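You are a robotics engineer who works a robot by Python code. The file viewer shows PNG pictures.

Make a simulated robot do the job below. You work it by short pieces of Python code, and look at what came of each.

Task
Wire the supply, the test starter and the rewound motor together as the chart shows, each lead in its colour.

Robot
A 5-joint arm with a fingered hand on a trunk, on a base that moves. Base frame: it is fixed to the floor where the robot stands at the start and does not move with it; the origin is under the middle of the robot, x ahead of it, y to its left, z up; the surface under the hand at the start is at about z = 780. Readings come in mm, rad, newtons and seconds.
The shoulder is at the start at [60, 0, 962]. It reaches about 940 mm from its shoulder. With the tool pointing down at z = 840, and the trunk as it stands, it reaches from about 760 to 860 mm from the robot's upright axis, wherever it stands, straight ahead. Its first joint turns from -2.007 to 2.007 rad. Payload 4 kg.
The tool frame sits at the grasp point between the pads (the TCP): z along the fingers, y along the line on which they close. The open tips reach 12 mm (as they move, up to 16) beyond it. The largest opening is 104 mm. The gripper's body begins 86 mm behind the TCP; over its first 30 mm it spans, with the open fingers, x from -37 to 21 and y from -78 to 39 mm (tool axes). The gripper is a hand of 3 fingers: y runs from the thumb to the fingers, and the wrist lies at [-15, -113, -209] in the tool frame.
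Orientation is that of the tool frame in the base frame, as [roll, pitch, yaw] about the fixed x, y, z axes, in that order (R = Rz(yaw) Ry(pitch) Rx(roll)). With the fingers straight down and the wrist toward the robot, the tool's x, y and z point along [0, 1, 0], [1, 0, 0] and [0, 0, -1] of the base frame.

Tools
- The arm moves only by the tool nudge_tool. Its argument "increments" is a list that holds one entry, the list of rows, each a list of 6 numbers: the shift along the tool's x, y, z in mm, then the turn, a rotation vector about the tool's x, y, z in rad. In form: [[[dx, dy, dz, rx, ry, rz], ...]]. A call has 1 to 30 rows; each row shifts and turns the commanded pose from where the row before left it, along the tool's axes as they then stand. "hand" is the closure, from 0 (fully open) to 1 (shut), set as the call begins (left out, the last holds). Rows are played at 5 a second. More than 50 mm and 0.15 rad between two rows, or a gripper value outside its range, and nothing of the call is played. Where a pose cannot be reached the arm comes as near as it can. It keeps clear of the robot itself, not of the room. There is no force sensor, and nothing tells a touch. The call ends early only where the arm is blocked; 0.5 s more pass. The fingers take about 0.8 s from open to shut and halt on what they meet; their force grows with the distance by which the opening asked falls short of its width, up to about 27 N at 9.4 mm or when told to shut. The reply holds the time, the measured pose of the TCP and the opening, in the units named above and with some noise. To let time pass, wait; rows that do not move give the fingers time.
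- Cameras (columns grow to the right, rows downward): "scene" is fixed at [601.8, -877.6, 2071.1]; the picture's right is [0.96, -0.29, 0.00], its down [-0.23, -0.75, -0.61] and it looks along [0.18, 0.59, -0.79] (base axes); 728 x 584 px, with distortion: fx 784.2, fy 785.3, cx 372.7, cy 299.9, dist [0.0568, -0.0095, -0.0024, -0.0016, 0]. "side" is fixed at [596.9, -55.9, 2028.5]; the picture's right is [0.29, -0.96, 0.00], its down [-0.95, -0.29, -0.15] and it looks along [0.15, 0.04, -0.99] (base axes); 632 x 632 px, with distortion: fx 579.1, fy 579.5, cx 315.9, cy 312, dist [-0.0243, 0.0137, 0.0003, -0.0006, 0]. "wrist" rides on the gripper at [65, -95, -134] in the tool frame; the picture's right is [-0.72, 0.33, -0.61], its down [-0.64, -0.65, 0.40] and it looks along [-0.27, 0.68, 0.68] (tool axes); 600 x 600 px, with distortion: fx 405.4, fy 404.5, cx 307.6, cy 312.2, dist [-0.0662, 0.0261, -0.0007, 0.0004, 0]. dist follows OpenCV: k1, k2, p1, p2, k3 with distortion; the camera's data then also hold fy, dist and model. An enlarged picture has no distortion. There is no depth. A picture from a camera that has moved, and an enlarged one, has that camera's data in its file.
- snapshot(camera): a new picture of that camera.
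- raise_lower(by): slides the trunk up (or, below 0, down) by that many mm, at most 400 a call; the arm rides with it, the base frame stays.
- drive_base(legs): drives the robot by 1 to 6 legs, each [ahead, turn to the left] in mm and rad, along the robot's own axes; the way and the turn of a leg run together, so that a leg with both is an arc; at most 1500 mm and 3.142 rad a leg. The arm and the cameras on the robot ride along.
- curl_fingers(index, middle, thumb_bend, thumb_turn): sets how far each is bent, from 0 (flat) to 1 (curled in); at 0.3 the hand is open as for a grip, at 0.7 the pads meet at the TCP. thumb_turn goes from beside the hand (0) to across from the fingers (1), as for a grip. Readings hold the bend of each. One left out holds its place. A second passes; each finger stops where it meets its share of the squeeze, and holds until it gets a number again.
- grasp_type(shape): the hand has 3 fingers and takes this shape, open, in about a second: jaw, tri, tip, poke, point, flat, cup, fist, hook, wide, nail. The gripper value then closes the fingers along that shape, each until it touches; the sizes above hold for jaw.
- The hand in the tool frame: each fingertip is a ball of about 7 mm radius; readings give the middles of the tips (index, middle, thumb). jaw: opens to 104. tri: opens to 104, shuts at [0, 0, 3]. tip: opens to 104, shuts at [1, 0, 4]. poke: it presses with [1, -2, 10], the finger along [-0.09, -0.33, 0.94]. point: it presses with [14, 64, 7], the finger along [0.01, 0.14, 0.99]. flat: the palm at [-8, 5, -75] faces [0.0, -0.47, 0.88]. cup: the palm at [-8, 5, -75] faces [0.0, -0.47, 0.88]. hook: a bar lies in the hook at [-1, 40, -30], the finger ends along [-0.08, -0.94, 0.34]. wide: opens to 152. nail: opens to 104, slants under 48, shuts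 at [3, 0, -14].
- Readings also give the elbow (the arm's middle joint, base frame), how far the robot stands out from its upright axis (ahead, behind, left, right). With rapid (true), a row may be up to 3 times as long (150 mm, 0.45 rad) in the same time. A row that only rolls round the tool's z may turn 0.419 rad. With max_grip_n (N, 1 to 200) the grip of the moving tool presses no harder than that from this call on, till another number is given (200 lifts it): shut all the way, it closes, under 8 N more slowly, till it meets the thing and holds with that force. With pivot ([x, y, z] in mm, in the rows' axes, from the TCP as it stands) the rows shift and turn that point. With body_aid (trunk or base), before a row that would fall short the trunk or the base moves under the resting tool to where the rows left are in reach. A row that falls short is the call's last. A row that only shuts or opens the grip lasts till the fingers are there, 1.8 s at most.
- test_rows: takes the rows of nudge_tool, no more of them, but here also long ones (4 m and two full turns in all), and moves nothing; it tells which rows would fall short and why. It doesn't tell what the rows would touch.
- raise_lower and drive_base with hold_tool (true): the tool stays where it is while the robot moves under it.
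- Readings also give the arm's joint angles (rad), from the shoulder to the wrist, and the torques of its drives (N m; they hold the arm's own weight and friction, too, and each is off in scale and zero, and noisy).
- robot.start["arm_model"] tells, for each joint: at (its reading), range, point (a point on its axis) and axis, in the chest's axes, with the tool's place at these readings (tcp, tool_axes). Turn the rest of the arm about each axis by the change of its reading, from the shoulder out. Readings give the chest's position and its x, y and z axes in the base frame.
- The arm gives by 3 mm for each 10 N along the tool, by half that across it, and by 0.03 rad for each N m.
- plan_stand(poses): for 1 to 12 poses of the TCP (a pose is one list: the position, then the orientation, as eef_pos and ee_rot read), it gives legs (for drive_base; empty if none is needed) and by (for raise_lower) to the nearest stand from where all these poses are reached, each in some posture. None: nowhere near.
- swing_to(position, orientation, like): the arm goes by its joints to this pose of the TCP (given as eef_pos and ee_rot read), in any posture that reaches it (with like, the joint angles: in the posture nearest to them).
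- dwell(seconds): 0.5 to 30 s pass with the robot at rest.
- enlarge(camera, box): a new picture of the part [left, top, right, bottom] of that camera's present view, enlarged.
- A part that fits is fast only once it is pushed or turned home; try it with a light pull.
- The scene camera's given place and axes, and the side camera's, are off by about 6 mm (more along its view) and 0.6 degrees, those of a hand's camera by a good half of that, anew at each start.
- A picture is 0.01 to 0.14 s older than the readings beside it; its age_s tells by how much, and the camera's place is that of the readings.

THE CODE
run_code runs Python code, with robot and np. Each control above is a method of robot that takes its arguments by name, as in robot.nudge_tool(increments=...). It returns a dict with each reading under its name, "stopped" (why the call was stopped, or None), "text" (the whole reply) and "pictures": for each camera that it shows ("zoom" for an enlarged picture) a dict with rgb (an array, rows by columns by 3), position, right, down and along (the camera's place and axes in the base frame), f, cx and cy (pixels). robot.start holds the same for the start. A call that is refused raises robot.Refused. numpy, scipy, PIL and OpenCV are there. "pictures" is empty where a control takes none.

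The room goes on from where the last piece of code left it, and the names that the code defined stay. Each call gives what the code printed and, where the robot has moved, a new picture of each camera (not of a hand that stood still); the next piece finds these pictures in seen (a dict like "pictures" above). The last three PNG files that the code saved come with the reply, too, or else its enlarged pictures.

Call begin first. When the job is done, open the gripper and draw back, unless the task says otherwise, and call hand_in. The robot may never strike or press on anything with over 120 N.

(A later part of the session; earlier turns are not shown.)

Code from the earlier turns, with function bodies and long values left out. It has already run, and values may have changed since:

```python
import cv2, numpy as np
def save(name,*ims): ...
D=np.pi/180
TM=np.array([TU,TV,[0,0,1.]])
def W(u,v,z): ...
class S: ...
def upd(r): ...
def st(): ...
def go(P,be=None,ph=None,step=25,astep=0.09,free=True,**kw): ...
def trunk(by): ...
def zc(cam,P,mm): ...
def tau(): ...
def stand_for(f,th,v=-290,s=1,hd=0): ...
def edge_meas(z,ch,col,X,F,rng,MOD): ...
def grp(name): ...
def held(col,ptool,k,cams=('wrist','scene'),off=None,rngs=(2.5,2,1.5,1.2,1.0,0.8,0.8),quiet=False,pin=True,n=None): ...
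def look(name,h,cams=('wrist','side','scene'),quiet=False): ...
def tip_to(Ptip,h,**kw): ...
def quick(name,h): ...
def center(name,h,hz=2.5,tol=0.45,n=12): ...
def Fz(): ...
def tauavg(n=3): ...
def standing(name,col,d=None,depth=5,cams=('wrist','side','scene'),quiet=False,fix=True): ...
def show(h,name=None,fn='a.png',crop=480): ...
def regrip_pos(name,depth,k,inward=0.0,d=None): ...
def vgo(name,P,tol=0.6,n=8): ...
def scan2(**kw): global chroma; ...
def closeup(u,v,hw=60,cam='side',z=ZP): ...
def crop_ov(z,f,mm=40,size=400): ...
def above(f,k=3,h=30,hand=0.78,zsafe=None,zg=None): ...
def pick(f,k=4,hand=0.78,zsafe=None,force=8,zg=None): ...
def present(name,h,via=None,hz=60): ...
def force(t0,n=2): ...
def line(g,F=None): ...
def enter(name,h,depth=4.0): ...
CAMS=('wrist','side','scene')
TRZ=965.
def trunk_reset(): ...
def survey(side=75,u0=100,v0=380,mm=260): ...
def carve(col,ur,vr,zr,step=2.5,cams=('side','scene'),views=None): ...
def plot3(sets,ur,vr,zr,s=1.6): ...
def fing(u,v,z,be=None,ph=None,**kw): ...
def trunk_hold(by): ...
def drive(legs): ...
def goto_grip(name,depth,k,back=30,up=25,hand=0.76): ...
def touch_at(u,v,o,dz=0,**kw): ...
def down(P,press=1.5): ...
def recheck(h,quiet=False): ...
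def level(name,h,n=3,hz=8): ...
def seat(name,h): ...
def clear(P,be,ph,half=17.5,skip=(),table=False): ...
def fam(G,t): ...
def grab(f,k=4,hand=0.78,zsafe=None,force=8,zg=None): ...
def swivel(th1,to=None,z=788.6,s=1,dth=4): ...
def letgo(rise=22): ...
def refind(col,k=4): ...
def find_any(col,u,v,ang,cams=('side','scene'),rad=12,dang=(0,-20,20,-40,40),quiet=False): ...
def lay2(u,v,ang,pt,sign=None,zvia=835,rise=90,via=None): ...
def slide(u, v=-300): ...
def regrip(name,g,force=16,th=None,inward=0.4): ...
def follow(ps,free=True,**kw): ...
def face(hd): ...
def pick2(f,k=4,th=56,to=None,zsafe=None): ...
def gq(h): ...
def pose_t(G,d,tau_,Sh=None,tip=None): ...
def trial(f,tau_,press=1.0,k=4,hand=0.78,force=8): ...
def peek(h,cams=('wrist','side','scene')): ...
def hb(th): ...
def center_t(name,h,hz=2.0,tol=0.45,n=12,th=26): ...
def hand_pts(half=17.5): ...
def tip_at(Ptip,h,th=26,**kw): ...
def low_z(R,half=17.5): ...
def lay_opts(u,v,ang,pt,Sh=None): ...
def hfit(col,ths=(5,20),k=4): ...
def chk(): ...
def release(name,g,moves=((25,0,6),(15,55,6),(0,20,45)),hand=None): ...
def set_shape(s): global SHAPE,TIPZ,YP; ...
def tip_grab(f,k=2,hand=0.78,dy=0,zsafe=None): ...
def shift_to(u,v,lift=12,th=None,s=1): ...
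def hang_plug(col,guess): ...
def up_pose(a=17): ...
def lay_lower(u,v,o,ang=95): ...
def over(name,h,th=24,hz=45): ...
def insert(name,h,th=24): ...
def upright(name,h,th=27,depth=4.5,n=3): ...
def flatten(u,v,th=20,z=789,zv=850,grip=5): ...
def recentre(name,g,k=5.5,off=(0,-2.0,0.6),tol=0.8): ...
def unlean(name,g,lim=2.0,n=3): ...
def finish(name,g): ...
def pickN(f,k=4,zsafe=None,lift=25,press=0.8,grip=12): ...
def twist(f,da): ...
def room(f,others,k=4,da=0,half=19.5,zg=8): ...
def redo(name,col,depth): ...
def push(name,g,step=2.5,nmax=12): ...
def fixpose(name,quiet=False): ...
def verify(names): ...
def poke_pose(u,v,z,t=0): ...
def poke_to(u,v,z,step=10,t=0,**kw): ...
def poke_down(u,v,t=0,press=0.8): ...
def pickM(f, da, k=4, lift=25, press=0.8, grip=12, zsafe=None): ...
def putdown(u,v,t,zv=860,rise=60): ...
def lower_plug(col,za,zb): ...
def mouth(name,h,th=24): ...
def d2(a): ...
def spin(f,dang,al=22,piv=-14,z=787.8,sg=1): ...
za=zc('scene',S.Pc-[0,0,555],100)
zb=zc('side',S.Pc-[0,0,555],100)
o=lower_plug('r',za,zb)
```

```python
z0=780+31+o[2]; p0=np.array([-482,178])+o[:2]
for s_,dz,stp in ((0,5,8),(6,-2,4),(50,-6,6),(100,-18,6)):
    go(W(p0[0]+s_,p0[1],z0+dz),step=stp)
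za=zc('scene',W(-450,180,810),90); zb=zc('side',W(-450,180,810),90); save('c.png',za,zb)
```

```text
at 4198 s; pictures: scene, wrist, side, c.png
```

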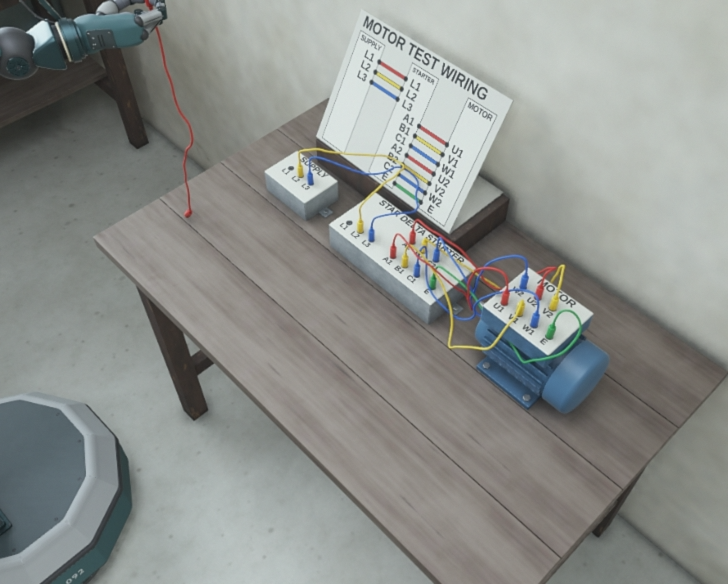

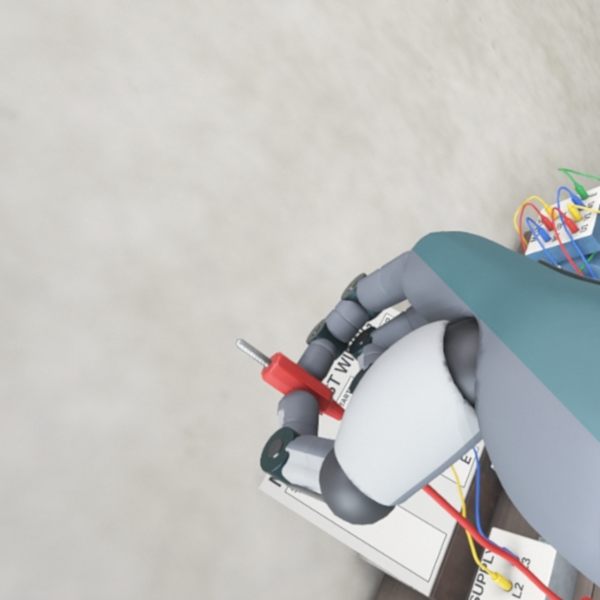

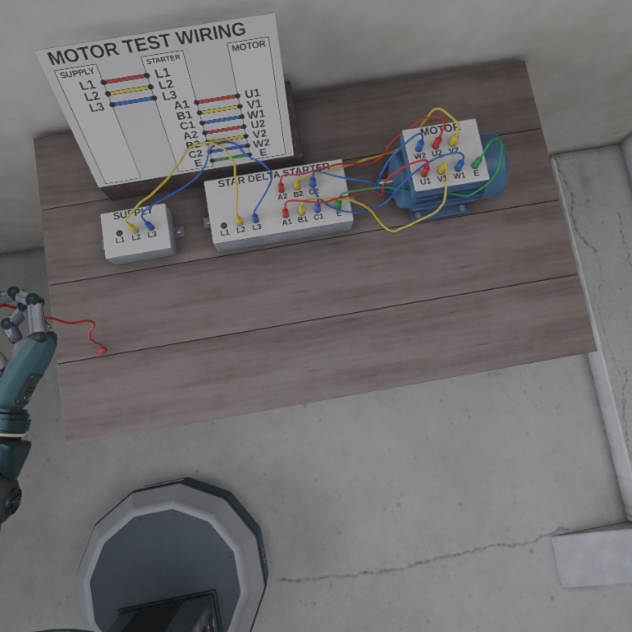

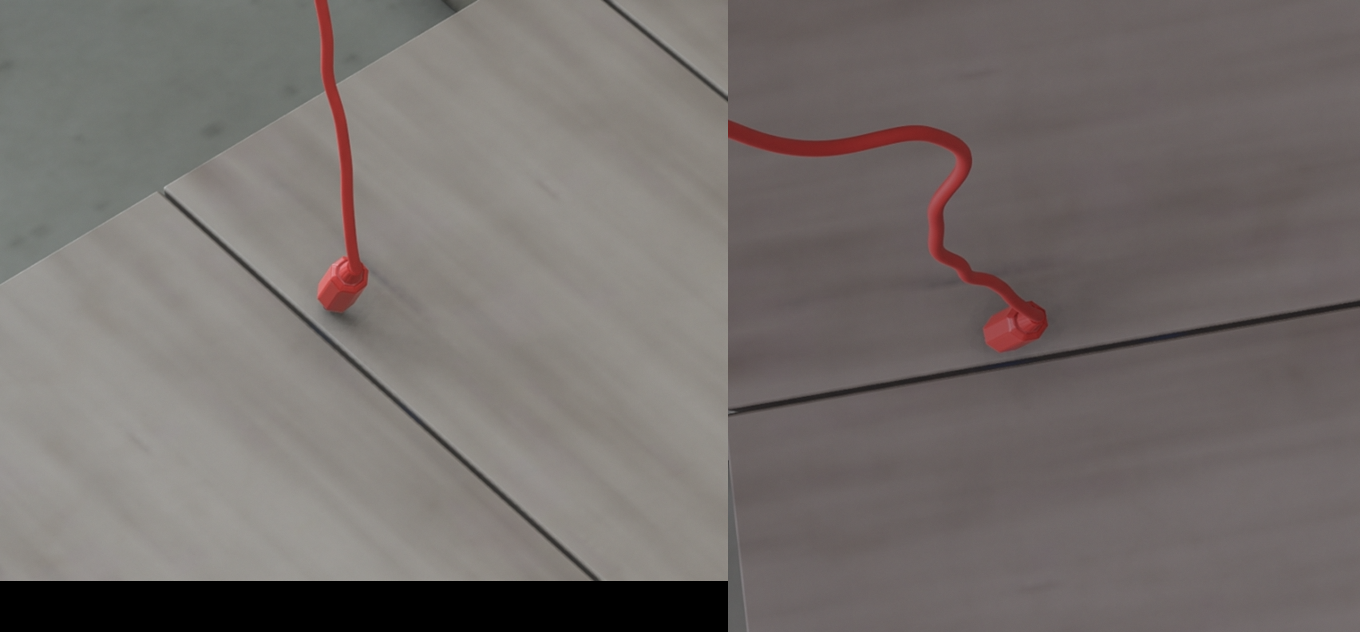

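```python
for s_,dz,stp in ((135,-50,6),(165,-95,8),(190,-170,12)):
    go(W(p0[0]+s_,p0[1],z0+dz),step=stp)
chk(); za=zc('scene',W(-440,180,790),100); zb=zc('side',W(-440,180,790),100); save('d.png',za,zb); st()
```

```text
TCP(uvz) [-303.43  193.69 1198.  ] radial 26.0 be 90.2 ph 90.0 w 6.1 q [ 0.48  0.42  2.14 -0.98  1.57] base [-549.94 -453.79 1163.3 ] hd -1.5 t 4205.1
at 4205 s; pictures: scene, wrist, side, d.png
```

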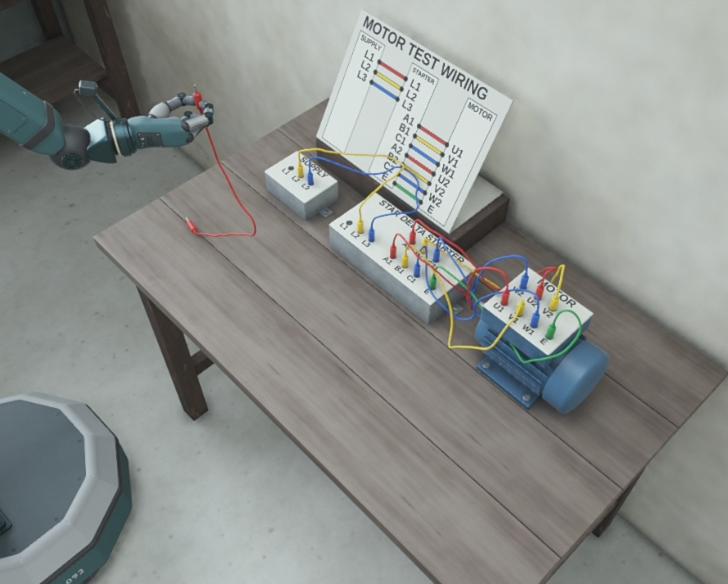

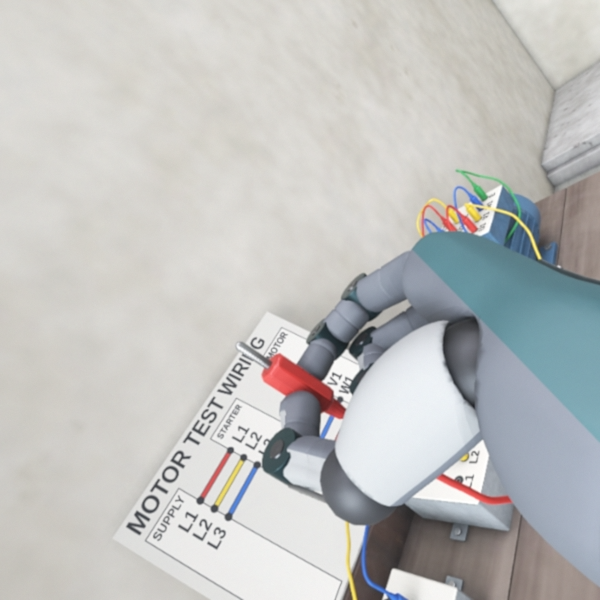

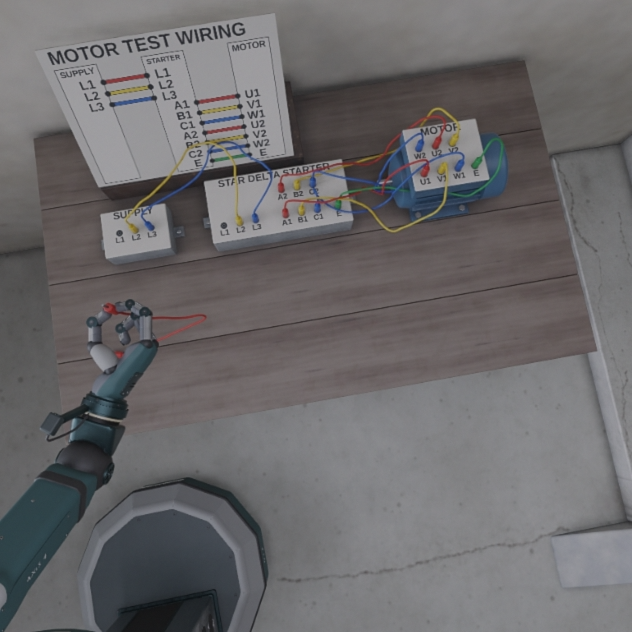

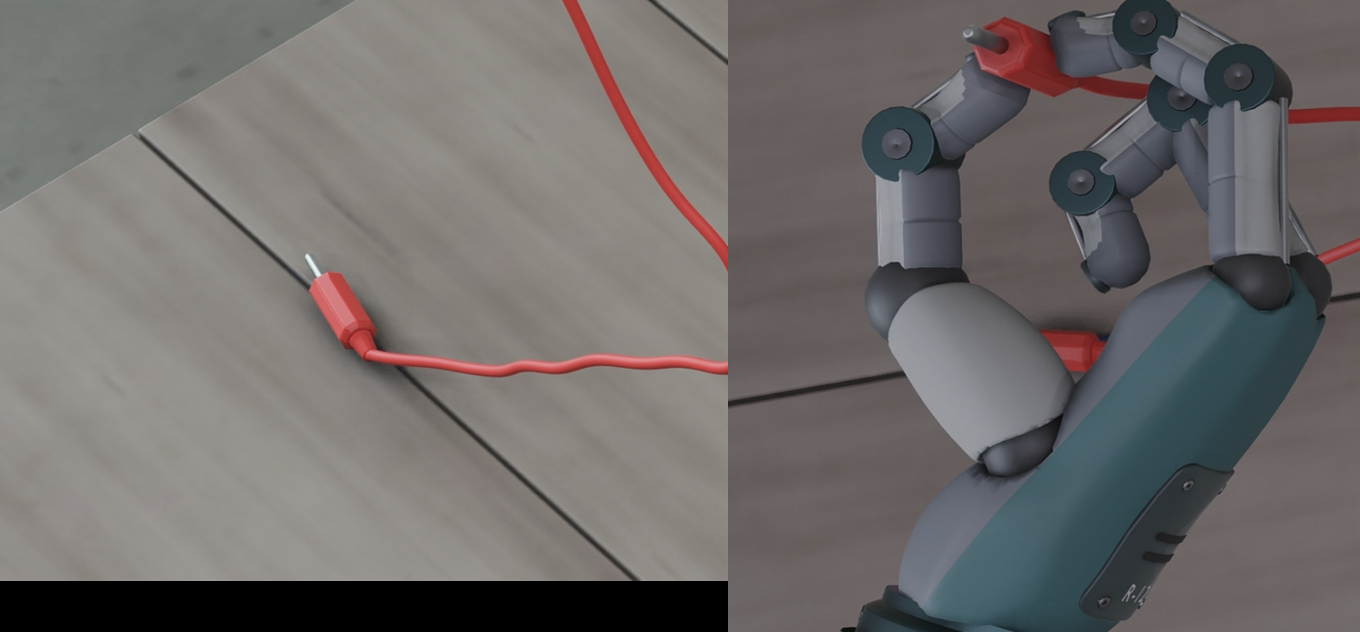

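```python
trunk(-65); go(W(-275,185,1120),step=14); trunk(-65); chk()
go(W(-265,185,1045),135*D,10*D,step=14); chk(); trunk(TRZ-S.C[2]); chk()
h=hfit('r',(0,10)); st()
```

```text
held theta 6.3 y -0.00 k 4.2 out 1.9 w 7.2 56
TCP(uvz) [-265.79  183.49  979.2 ] radial 28.1 be 135.1 ph 10.1 w 7.2 q [0.52 0.37 1.58 0.4  0.17] base [-548.86 -453.66  964.4 ] hd -1.5 t 4218.8
at 4219 s; pictures: scene, wrist, side, 6352_zoom.png, 6353_zoom.png
```

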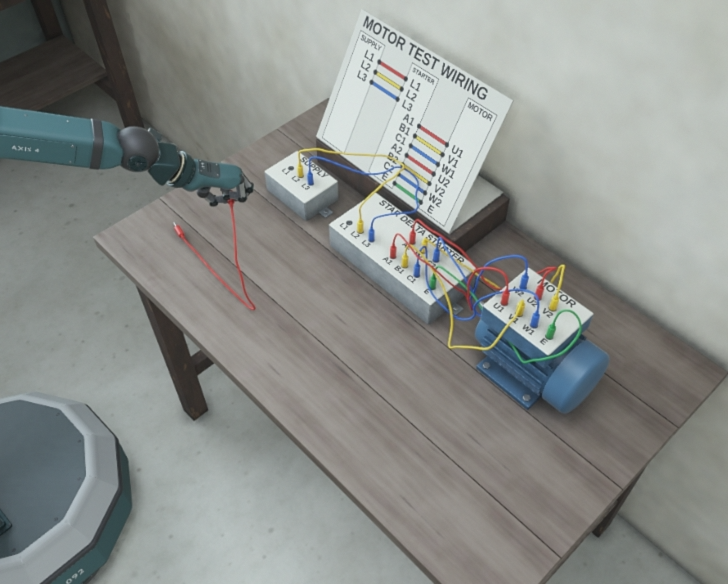

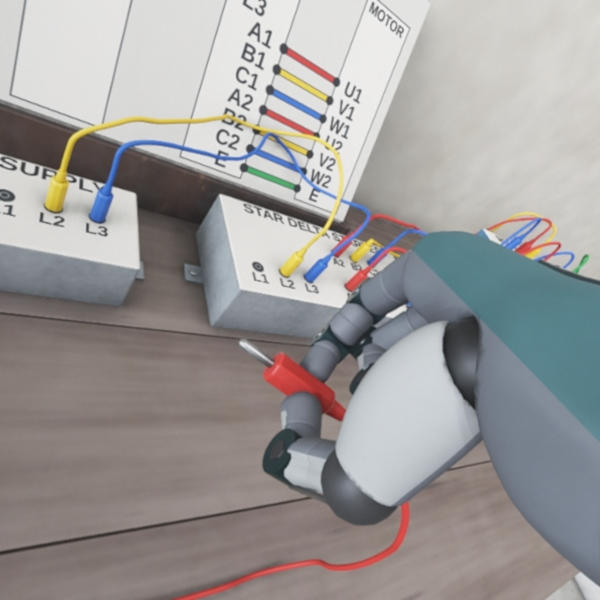

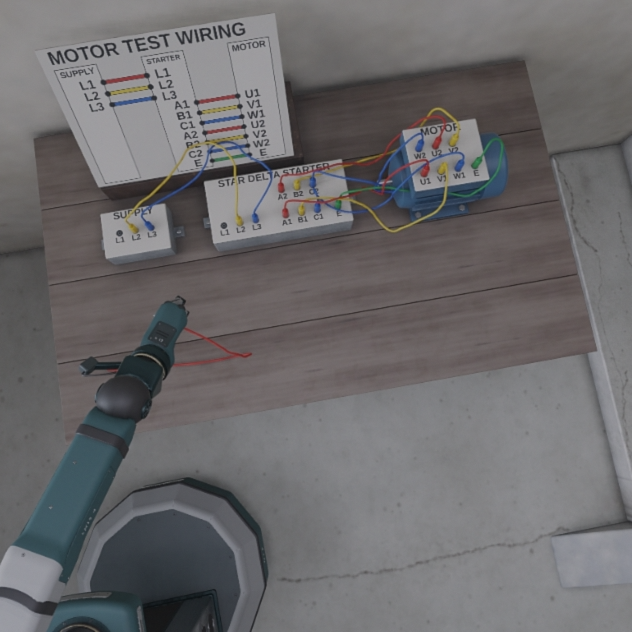

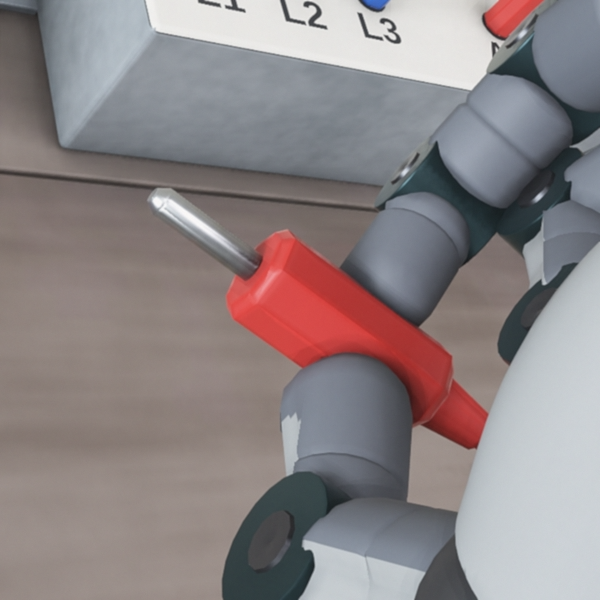

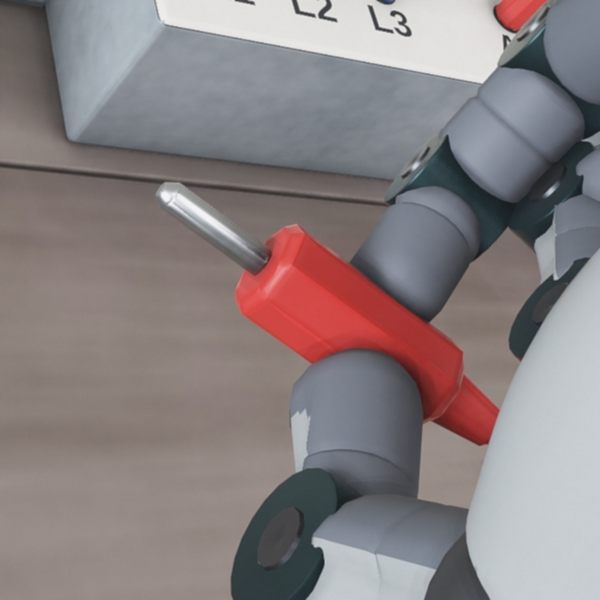

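```python
drive([[70,0]]); chk(); st()
go(W(-313,262,965),*hb(24),step=14); chk()
drive([[70,0]]); chk(); st()
h=hfit('r',(5,-5)); 
za=zc('scene',S.Pc-[0,0,50],160); zb=zc('side',S.Pc-[0,0,50],160); save('b.png',za,zb)
```

```text
TCP(uvz) [-266.66  254.78  977.9 ] radial 28.3 be 135.0 ph 9.9 w 7.2 q [0.52 0.37 1.59 0.39 0.17] base [-552.45 -383.12  965.3 ] hd -1.5 t 4220.1
TCP(uvz) [-314.69  330.2   969.  ] radial 19.7 be 109.0 ph -75.2 w 6.4 q [ 0.37  0.28  2.04 -0.41 -1.31] base [-553.76 -312.73  964.5 ] hd -1.5 t 4225.9
  held theta 2.4 y 0.00 k 4.4 out 2.1 w 6.4 58
at 4227 s; pictures: scene, wrist, side, b.png
```

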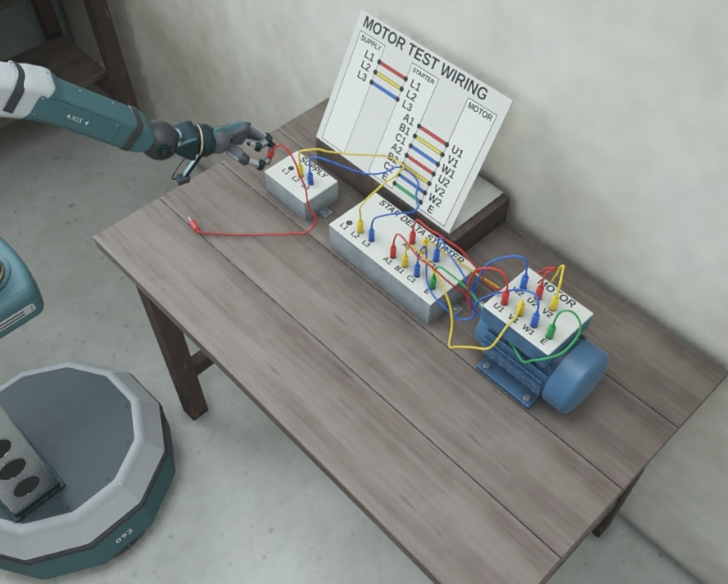

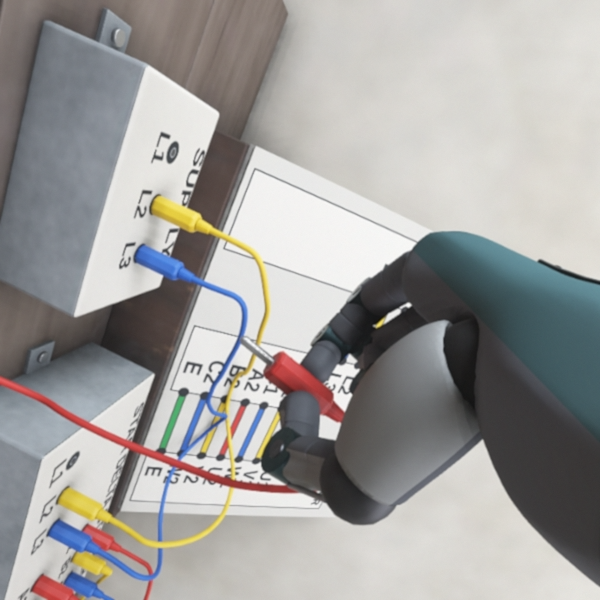

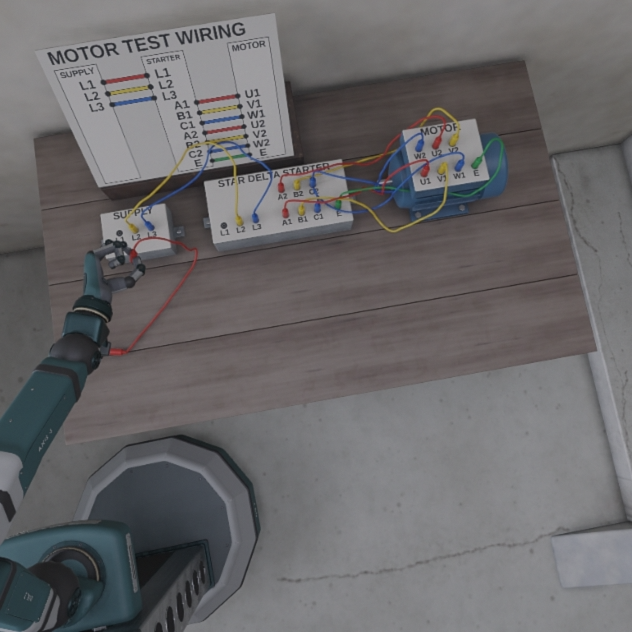

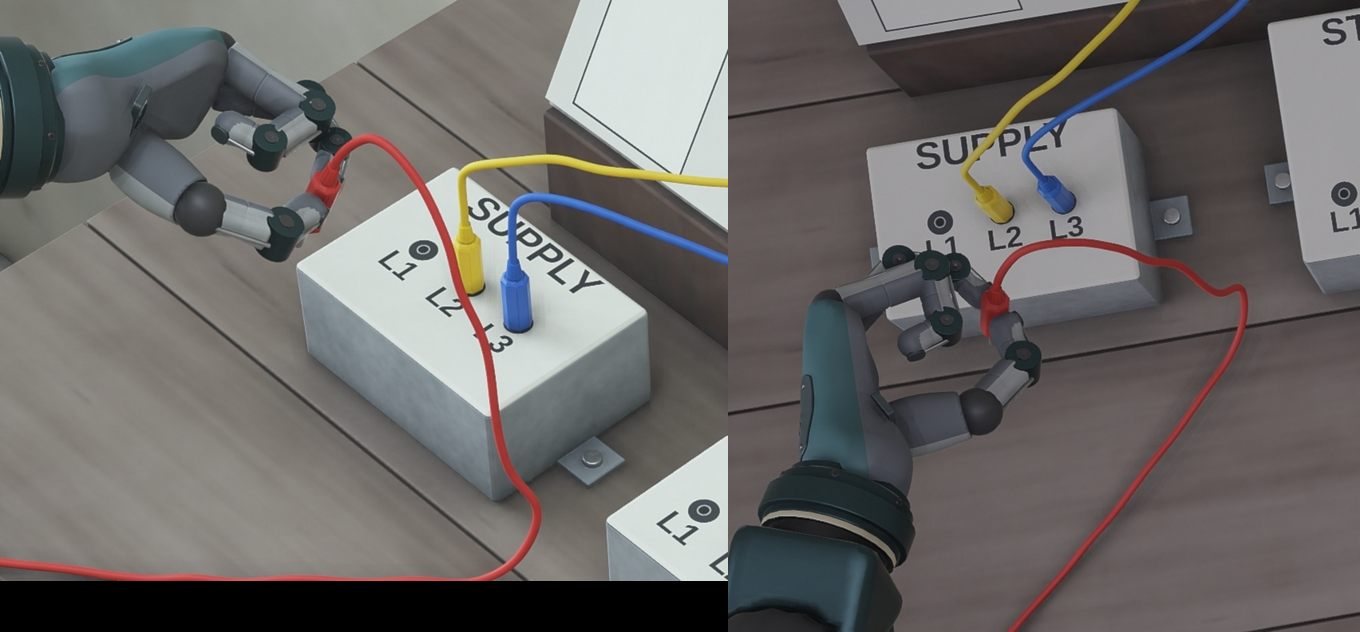

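```python
go(W(-372,360,965),step=14); go(W(-370,425,955),step=12); chk()
h=over('sL1',h,th=25,hz=35); st()
```

```text
held theta 3.6 y -0.11 k 4.3 out 1.9 w 7.2 54
fixpose ['sL1'] d [ 0.55 -0.2  -0.08] [-0.01 -0.    0.01] rms 0.01
held: theta 1.0 pt [ 0.99 -0.12  0.02] k 5.1 off [-0.32 -2.57  1.2 ] tt [ 37.8   -6.74 -12.79] [55, 42, 23] 110 dil [-0.19  0.04 -0.02]
sL1 tip-socket [-1.85 -0.73 12.09] tilt [-14.64 -19.36] w 7.2 P-Pc [-0.12  0.63 -0.57]
heading 53 [('sL2', 4.3, 3), ('supply', 23.4, 2), ('sL3', 31.5, 3)]
TCP(uvz) [-368.58  437.42  881.02] radial 12.7 be 109.8 ph -74.0 w 7.2 q [ 0.25  0.63  1.76 -0.47 -1.29] base [-553.41 -312.91  964.1 ] hd -1.5 t 4236.9
at 4237 s; pictures: scene, wrist, side, a.png
```

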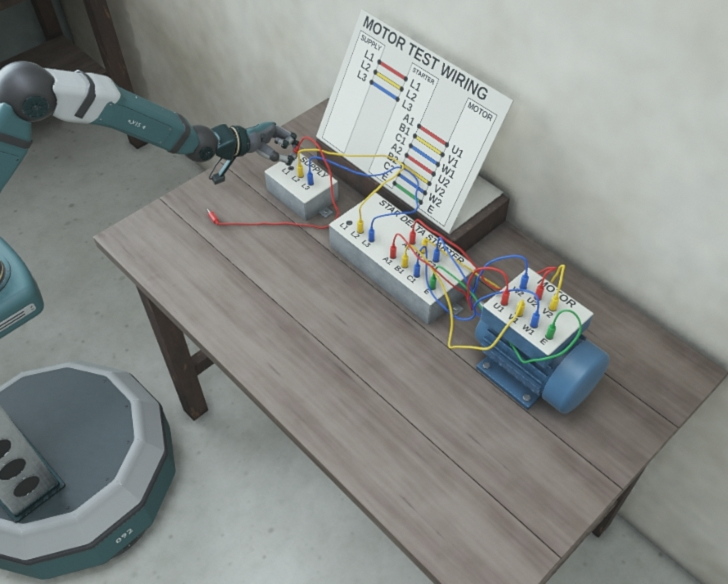

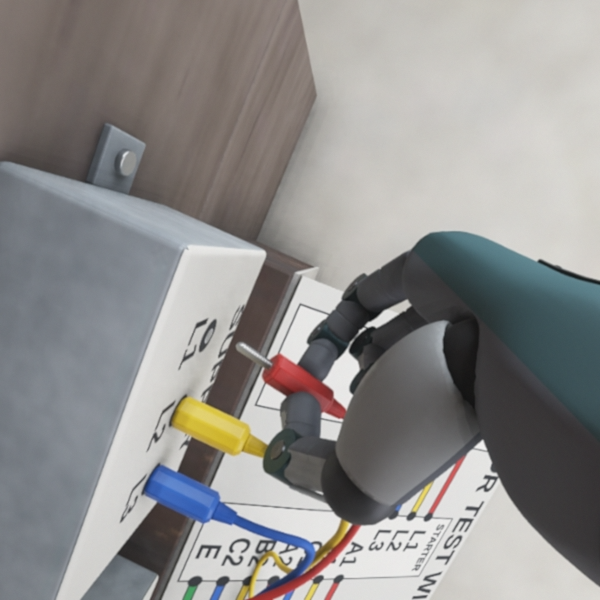

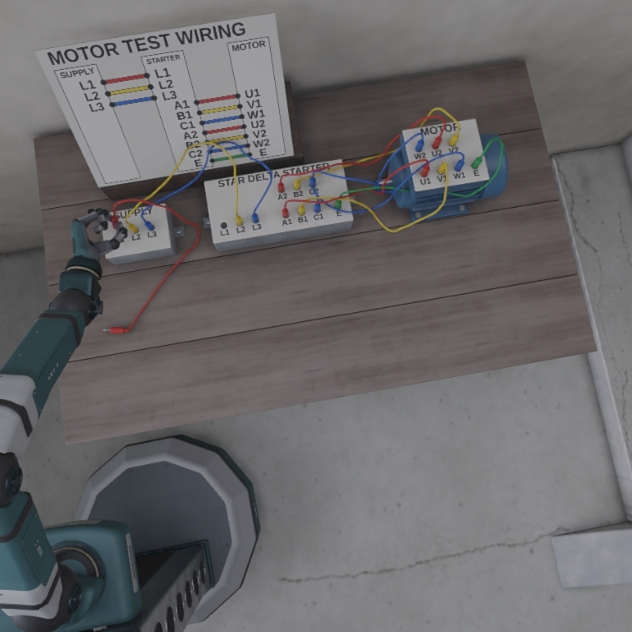

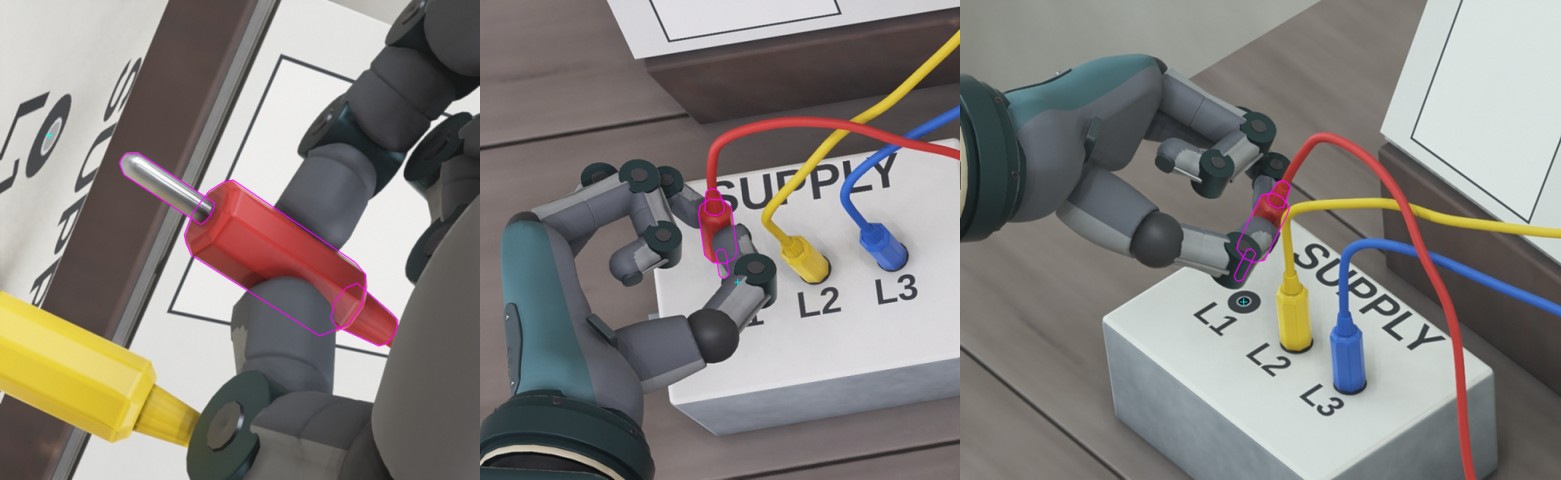

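```python
h=mouth('sL1',h,25); show(h,'sL1',fn='c.png')
```

```text
sL1 tip-socket [-0.43  1.3   5.  ] tilt [-14.6  -18.05] w 6.3 P-Pc [-0.39  0.23 -0.74]
  e [-0.3   0.15  3.24]
sL1 tip-socket [-2.96  0.91  2.86] tilt [-18.34 -15.96] w 6.4 P-Pc [-0.09  0.12 -0.83]
sL1 tip-socket [-0.29  0.01  5.89] tilt [-18.   -16.33] w 6.4 P-Pc [-0.35  0.17 -0.16]
  e [-0.58 -0.54  3.86]
  e [0.25 0.98 3.2 ]
  e [-0.47  0.85  3.1 ]
  e [0.09 0.63 2.49]
  e [0.03 1.24 2.75]
  e [-0.96  0.25  3.72]
  e [0.16 0.12 2.6 ]
sL1 tip-socket [ 1.74 -0.4   3.06] tilt [-15.85 -18.64] w 6.5 P-Pc [-0.47  0.9  -0.46]
sL1 tip-socket [-0.51  0.49  5.18] tilt [-15.98 -18.42] w 6.5 P-Pc [-0.27  0.47 -0.81]
  e [-0.21  1.51  3.19]
  e [ 0.89 -0.63  3.26]
  e [-0.57 -0.41  3.16]
  e [-0.38  0.    3.03]
sL1 tip-socket [-2.01  0.46  2.9 ] tilt [-18.09 -17.16] w 6.6 P-Pc [-0.22  1.16 -0.55]
Traceback (most recent call last):
  File "code312", line 1, in <module>
    h=mouth('sL1',h,25); show(h,'sL1',fn='c.png')
  File "code252", line 5, in mouth
    else: raise Exception('cannot centre')
          ^^^^^^^^^^^^^^^^^^^^^^^^^^^^^^^^
Exception: cannot centre
at 4265 s; pictures: scene, wrist, side, 6449_zoom.png, 6450_zoom.png, 6451_zoom.png
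```

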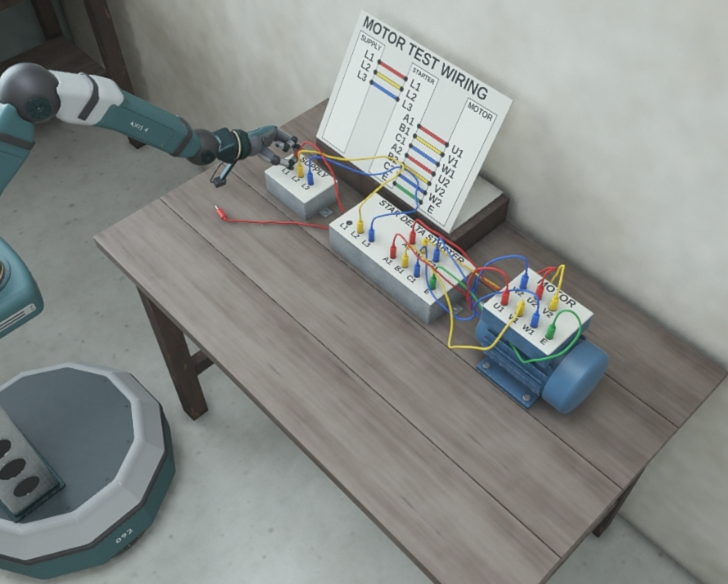

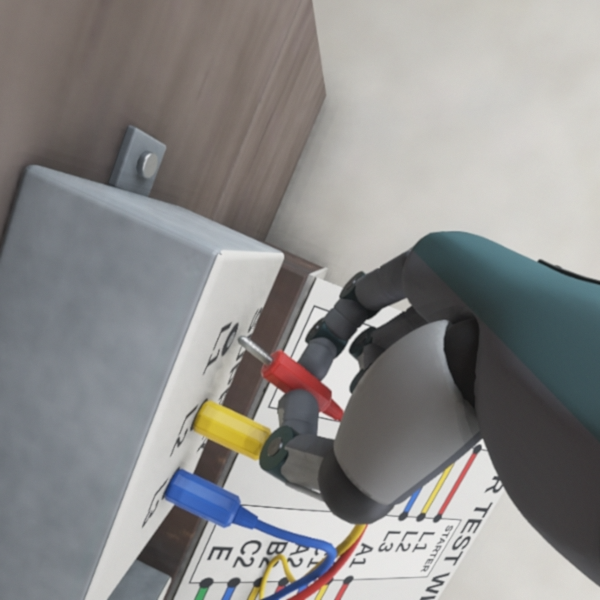

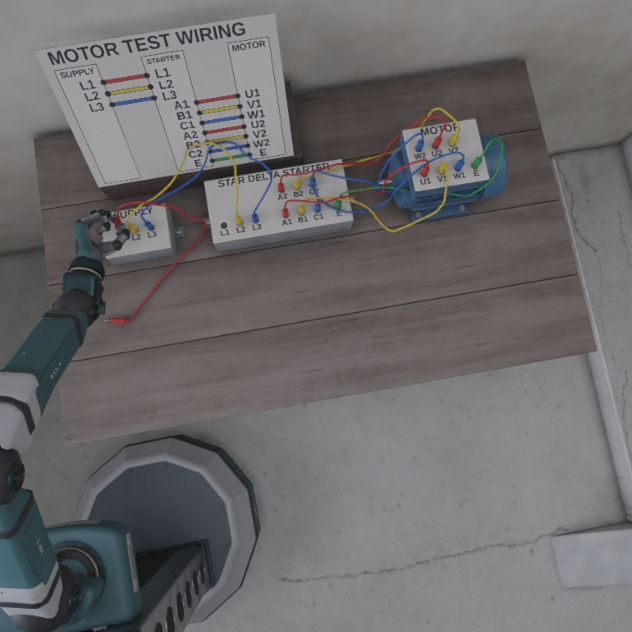

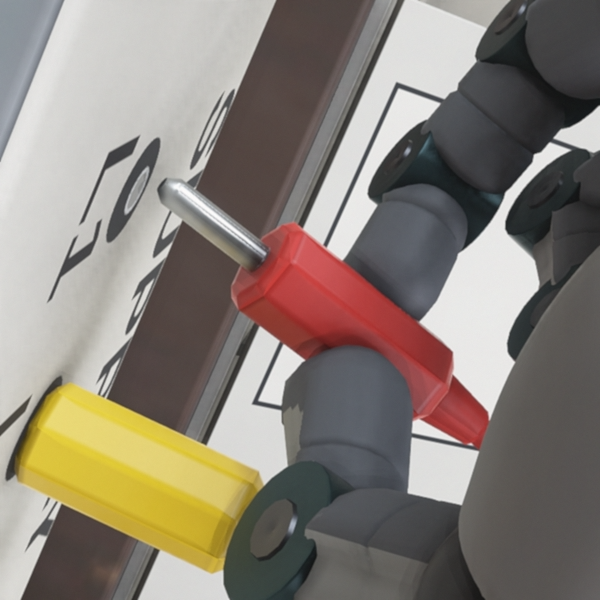

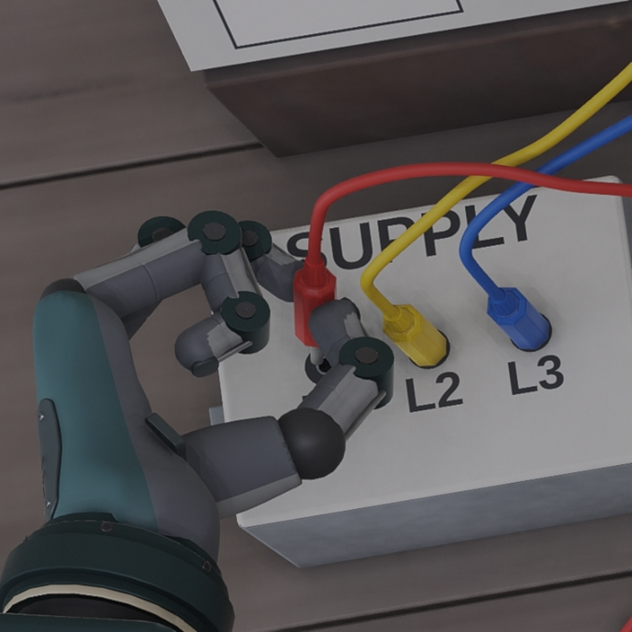

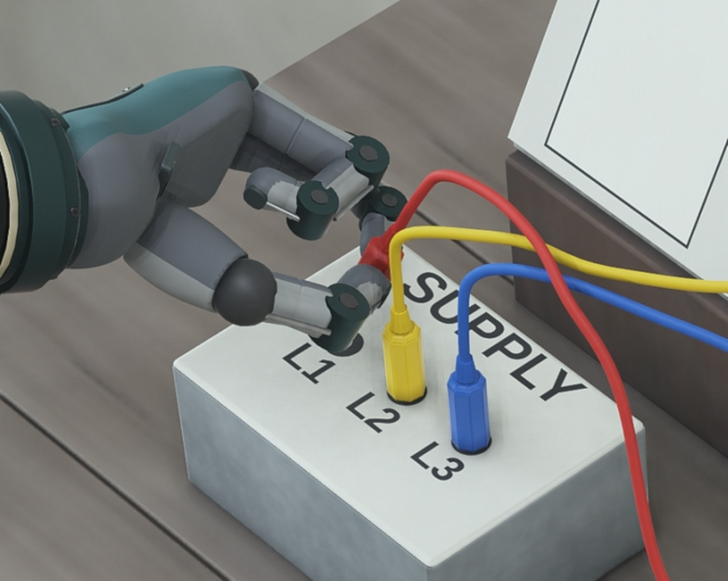

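```python
for i in range(6):
    h=look('sL1',h,cams=CAMS,quiet=True); print('   ',S.r['fingertips'][0],S.r['fingertips'][2],h['pt'],h['off'])
```

```text
sL1 tip-socket [-1.96  0.58  2.86] tilt [-18.02 -16.96] w 6.6 P-Pc [-0.22  1.15 -0.57]
    [4.3, 8.1, -14.3] [4.0, -13.7, -14.8] [ 1.   -0.05 -0.01] [-0.1  -2.48  1.34]
sL1 tip-socket [-2.02  0.39  2.9 ] tilt [-18.16 -17.34] w 6.6 P-Pc [-0.21  1.15 -0.57]
    [4.3, 8.1, -14.3] [4.0, -13.7, -14.8] [ 1.   -0.05 -0.01] [-0.1  -2.44  1.41]
sL1 tip-socket [-2.06  0.36  2.93] tilt [-18.18 -17.4 ] w 6.6 P-Pc [-0.26  1.07 -0.56]
    [4.3, 8.1, -14.3] [4.0, -13.7, -14.8] [ 1.   -0.05 -0.02] [-0.1  -2.39  1.48]
sL1 tip-socket [-2.03  0.34  2.93] tilt [-18.16 -17.43] w 6.6 P-Pc [-0.24  1.06 -0.56]
    [4.3, 8.1, -14.3] [4.0, -13.7, -14.8] [ 1.   -0.05 -0.02] [-0.1  -2.38  1.48]
sL1 tip-socket [-2.02  0.44  2.89] tilt [-18.14 -17.23] w 6.6 P-Pc [-0.25  1.06 -0.56]
    [4.3, 8.1, -14.3] [4.0, -13.7, -14.8] [ 1.   -0.05 -0.01] [-0.1  -2.41  1.47]
sL1 tip-socket [-2.04  0.44  2.9 ] tilt [-18.15 -17.24] w 6.6 P-Pc [-0.26  1.06 -0.56]
    [4.3, 8.1, -14.3] [4.0, -13.7, -14.8] [ 1.   -0.05 -0.01] [-0.1  -2.41  1.46]
at 4268 s; pictures: scene, wrist, side, 6480_zoom.png, 6481_zoom.png, 6482_zoom.png
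```

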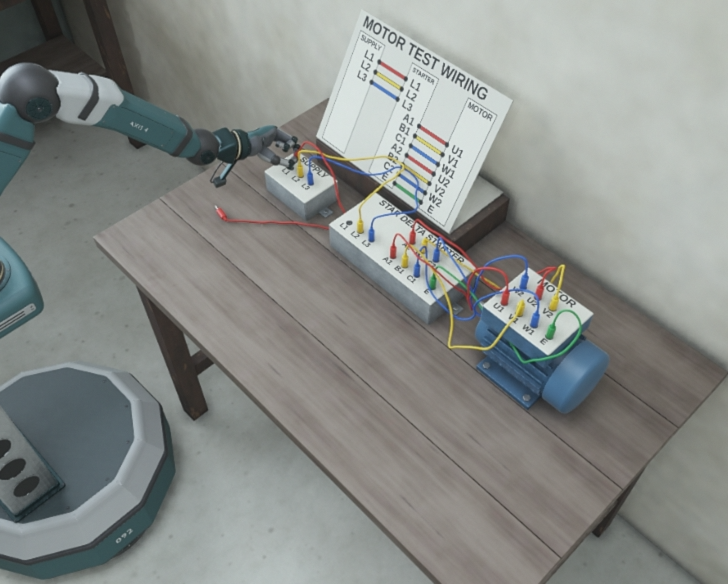

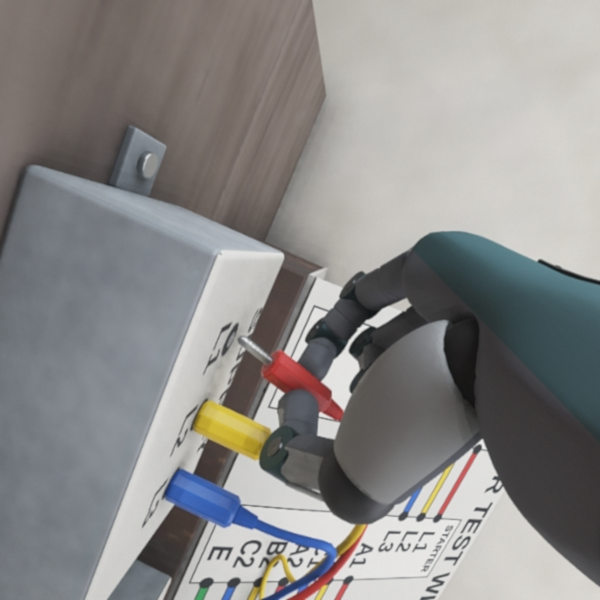

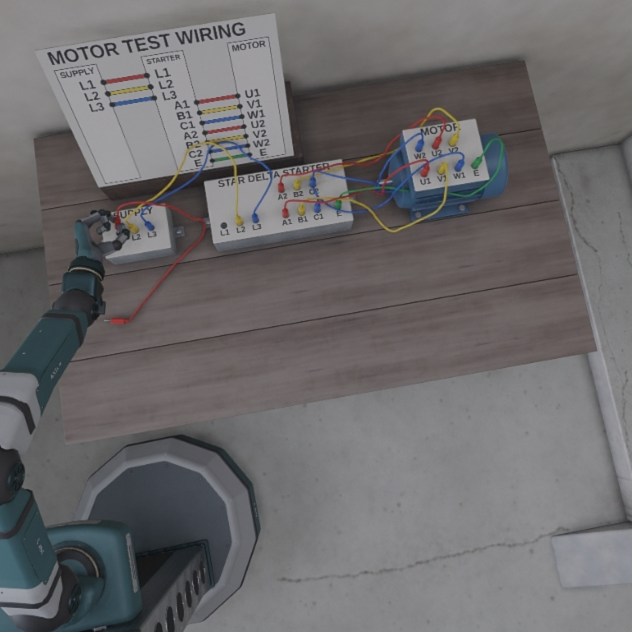

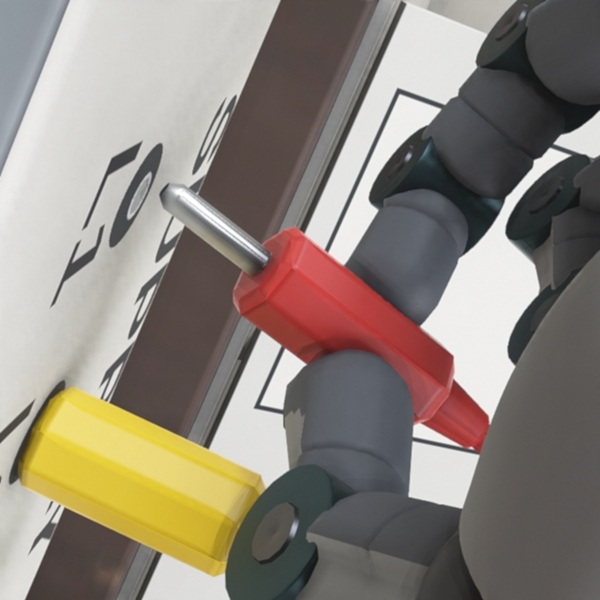

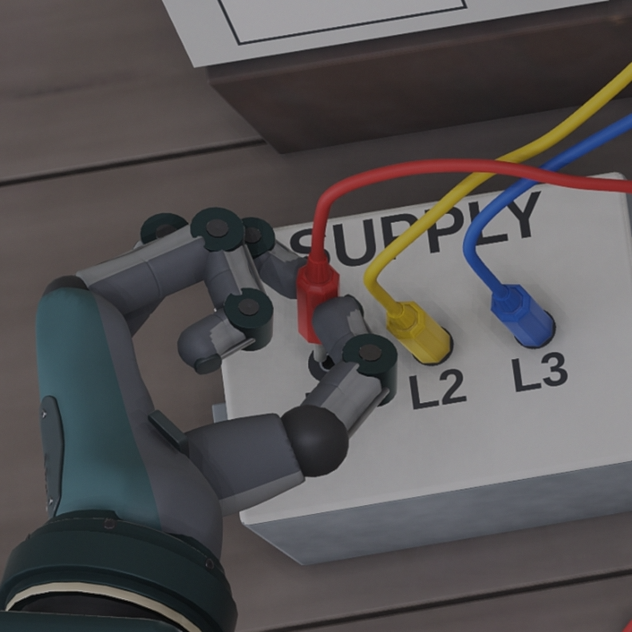

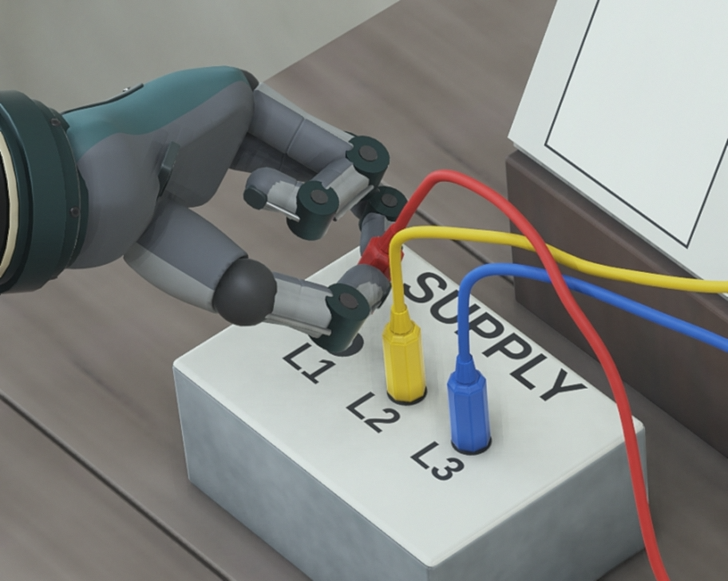

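```python
def mouth2(name,h,n=10):
    for i in range(n):
        e=h['e']
        if np.hypot(*e[:2])<0.85 and e[2]>0.5: break
        tgt=S.Pc-((e-[0,0,3.0])*0.85)@TM
        c=clear(tgt,S.be,S.ph,13)[0]
        if c[1]<1: raise Exception('too close %s'%(c,))
        if np.linalg.norm(tgt-S.Pc)<1.6: go(tgt+[0,0,2.5],free=False)
        go(tgt,free=False); h=look(name,h,cams=CAMS,quiet=True)
    else: raise Exception('cannot centre')
    t0=tauavg(2); trunk(-(e[2]+2.0)); F=force(t0)
    h2=look(name,h,cams=CAMS,quiet=True); print('F',F); return h2
h=mouth2('sL1',h); show(h,'sL1',fn='c.png')
```

```text
sL1 tip-socket [-0.55  0.59  2.81] tilt [-17.92 -17.12] w 6.6 P-Pc [-0.9   0.7  -0.63]
sL1 tip-socket [-0.09 -0.13 -0.97] tilt [-17.   -18.58] w 6.7 P-Pc [-0.71  1.55 -0.06]
F [-0.36  0.06  0.07]
at 4273 s; pictures: scene, wrist, side, c.png
```

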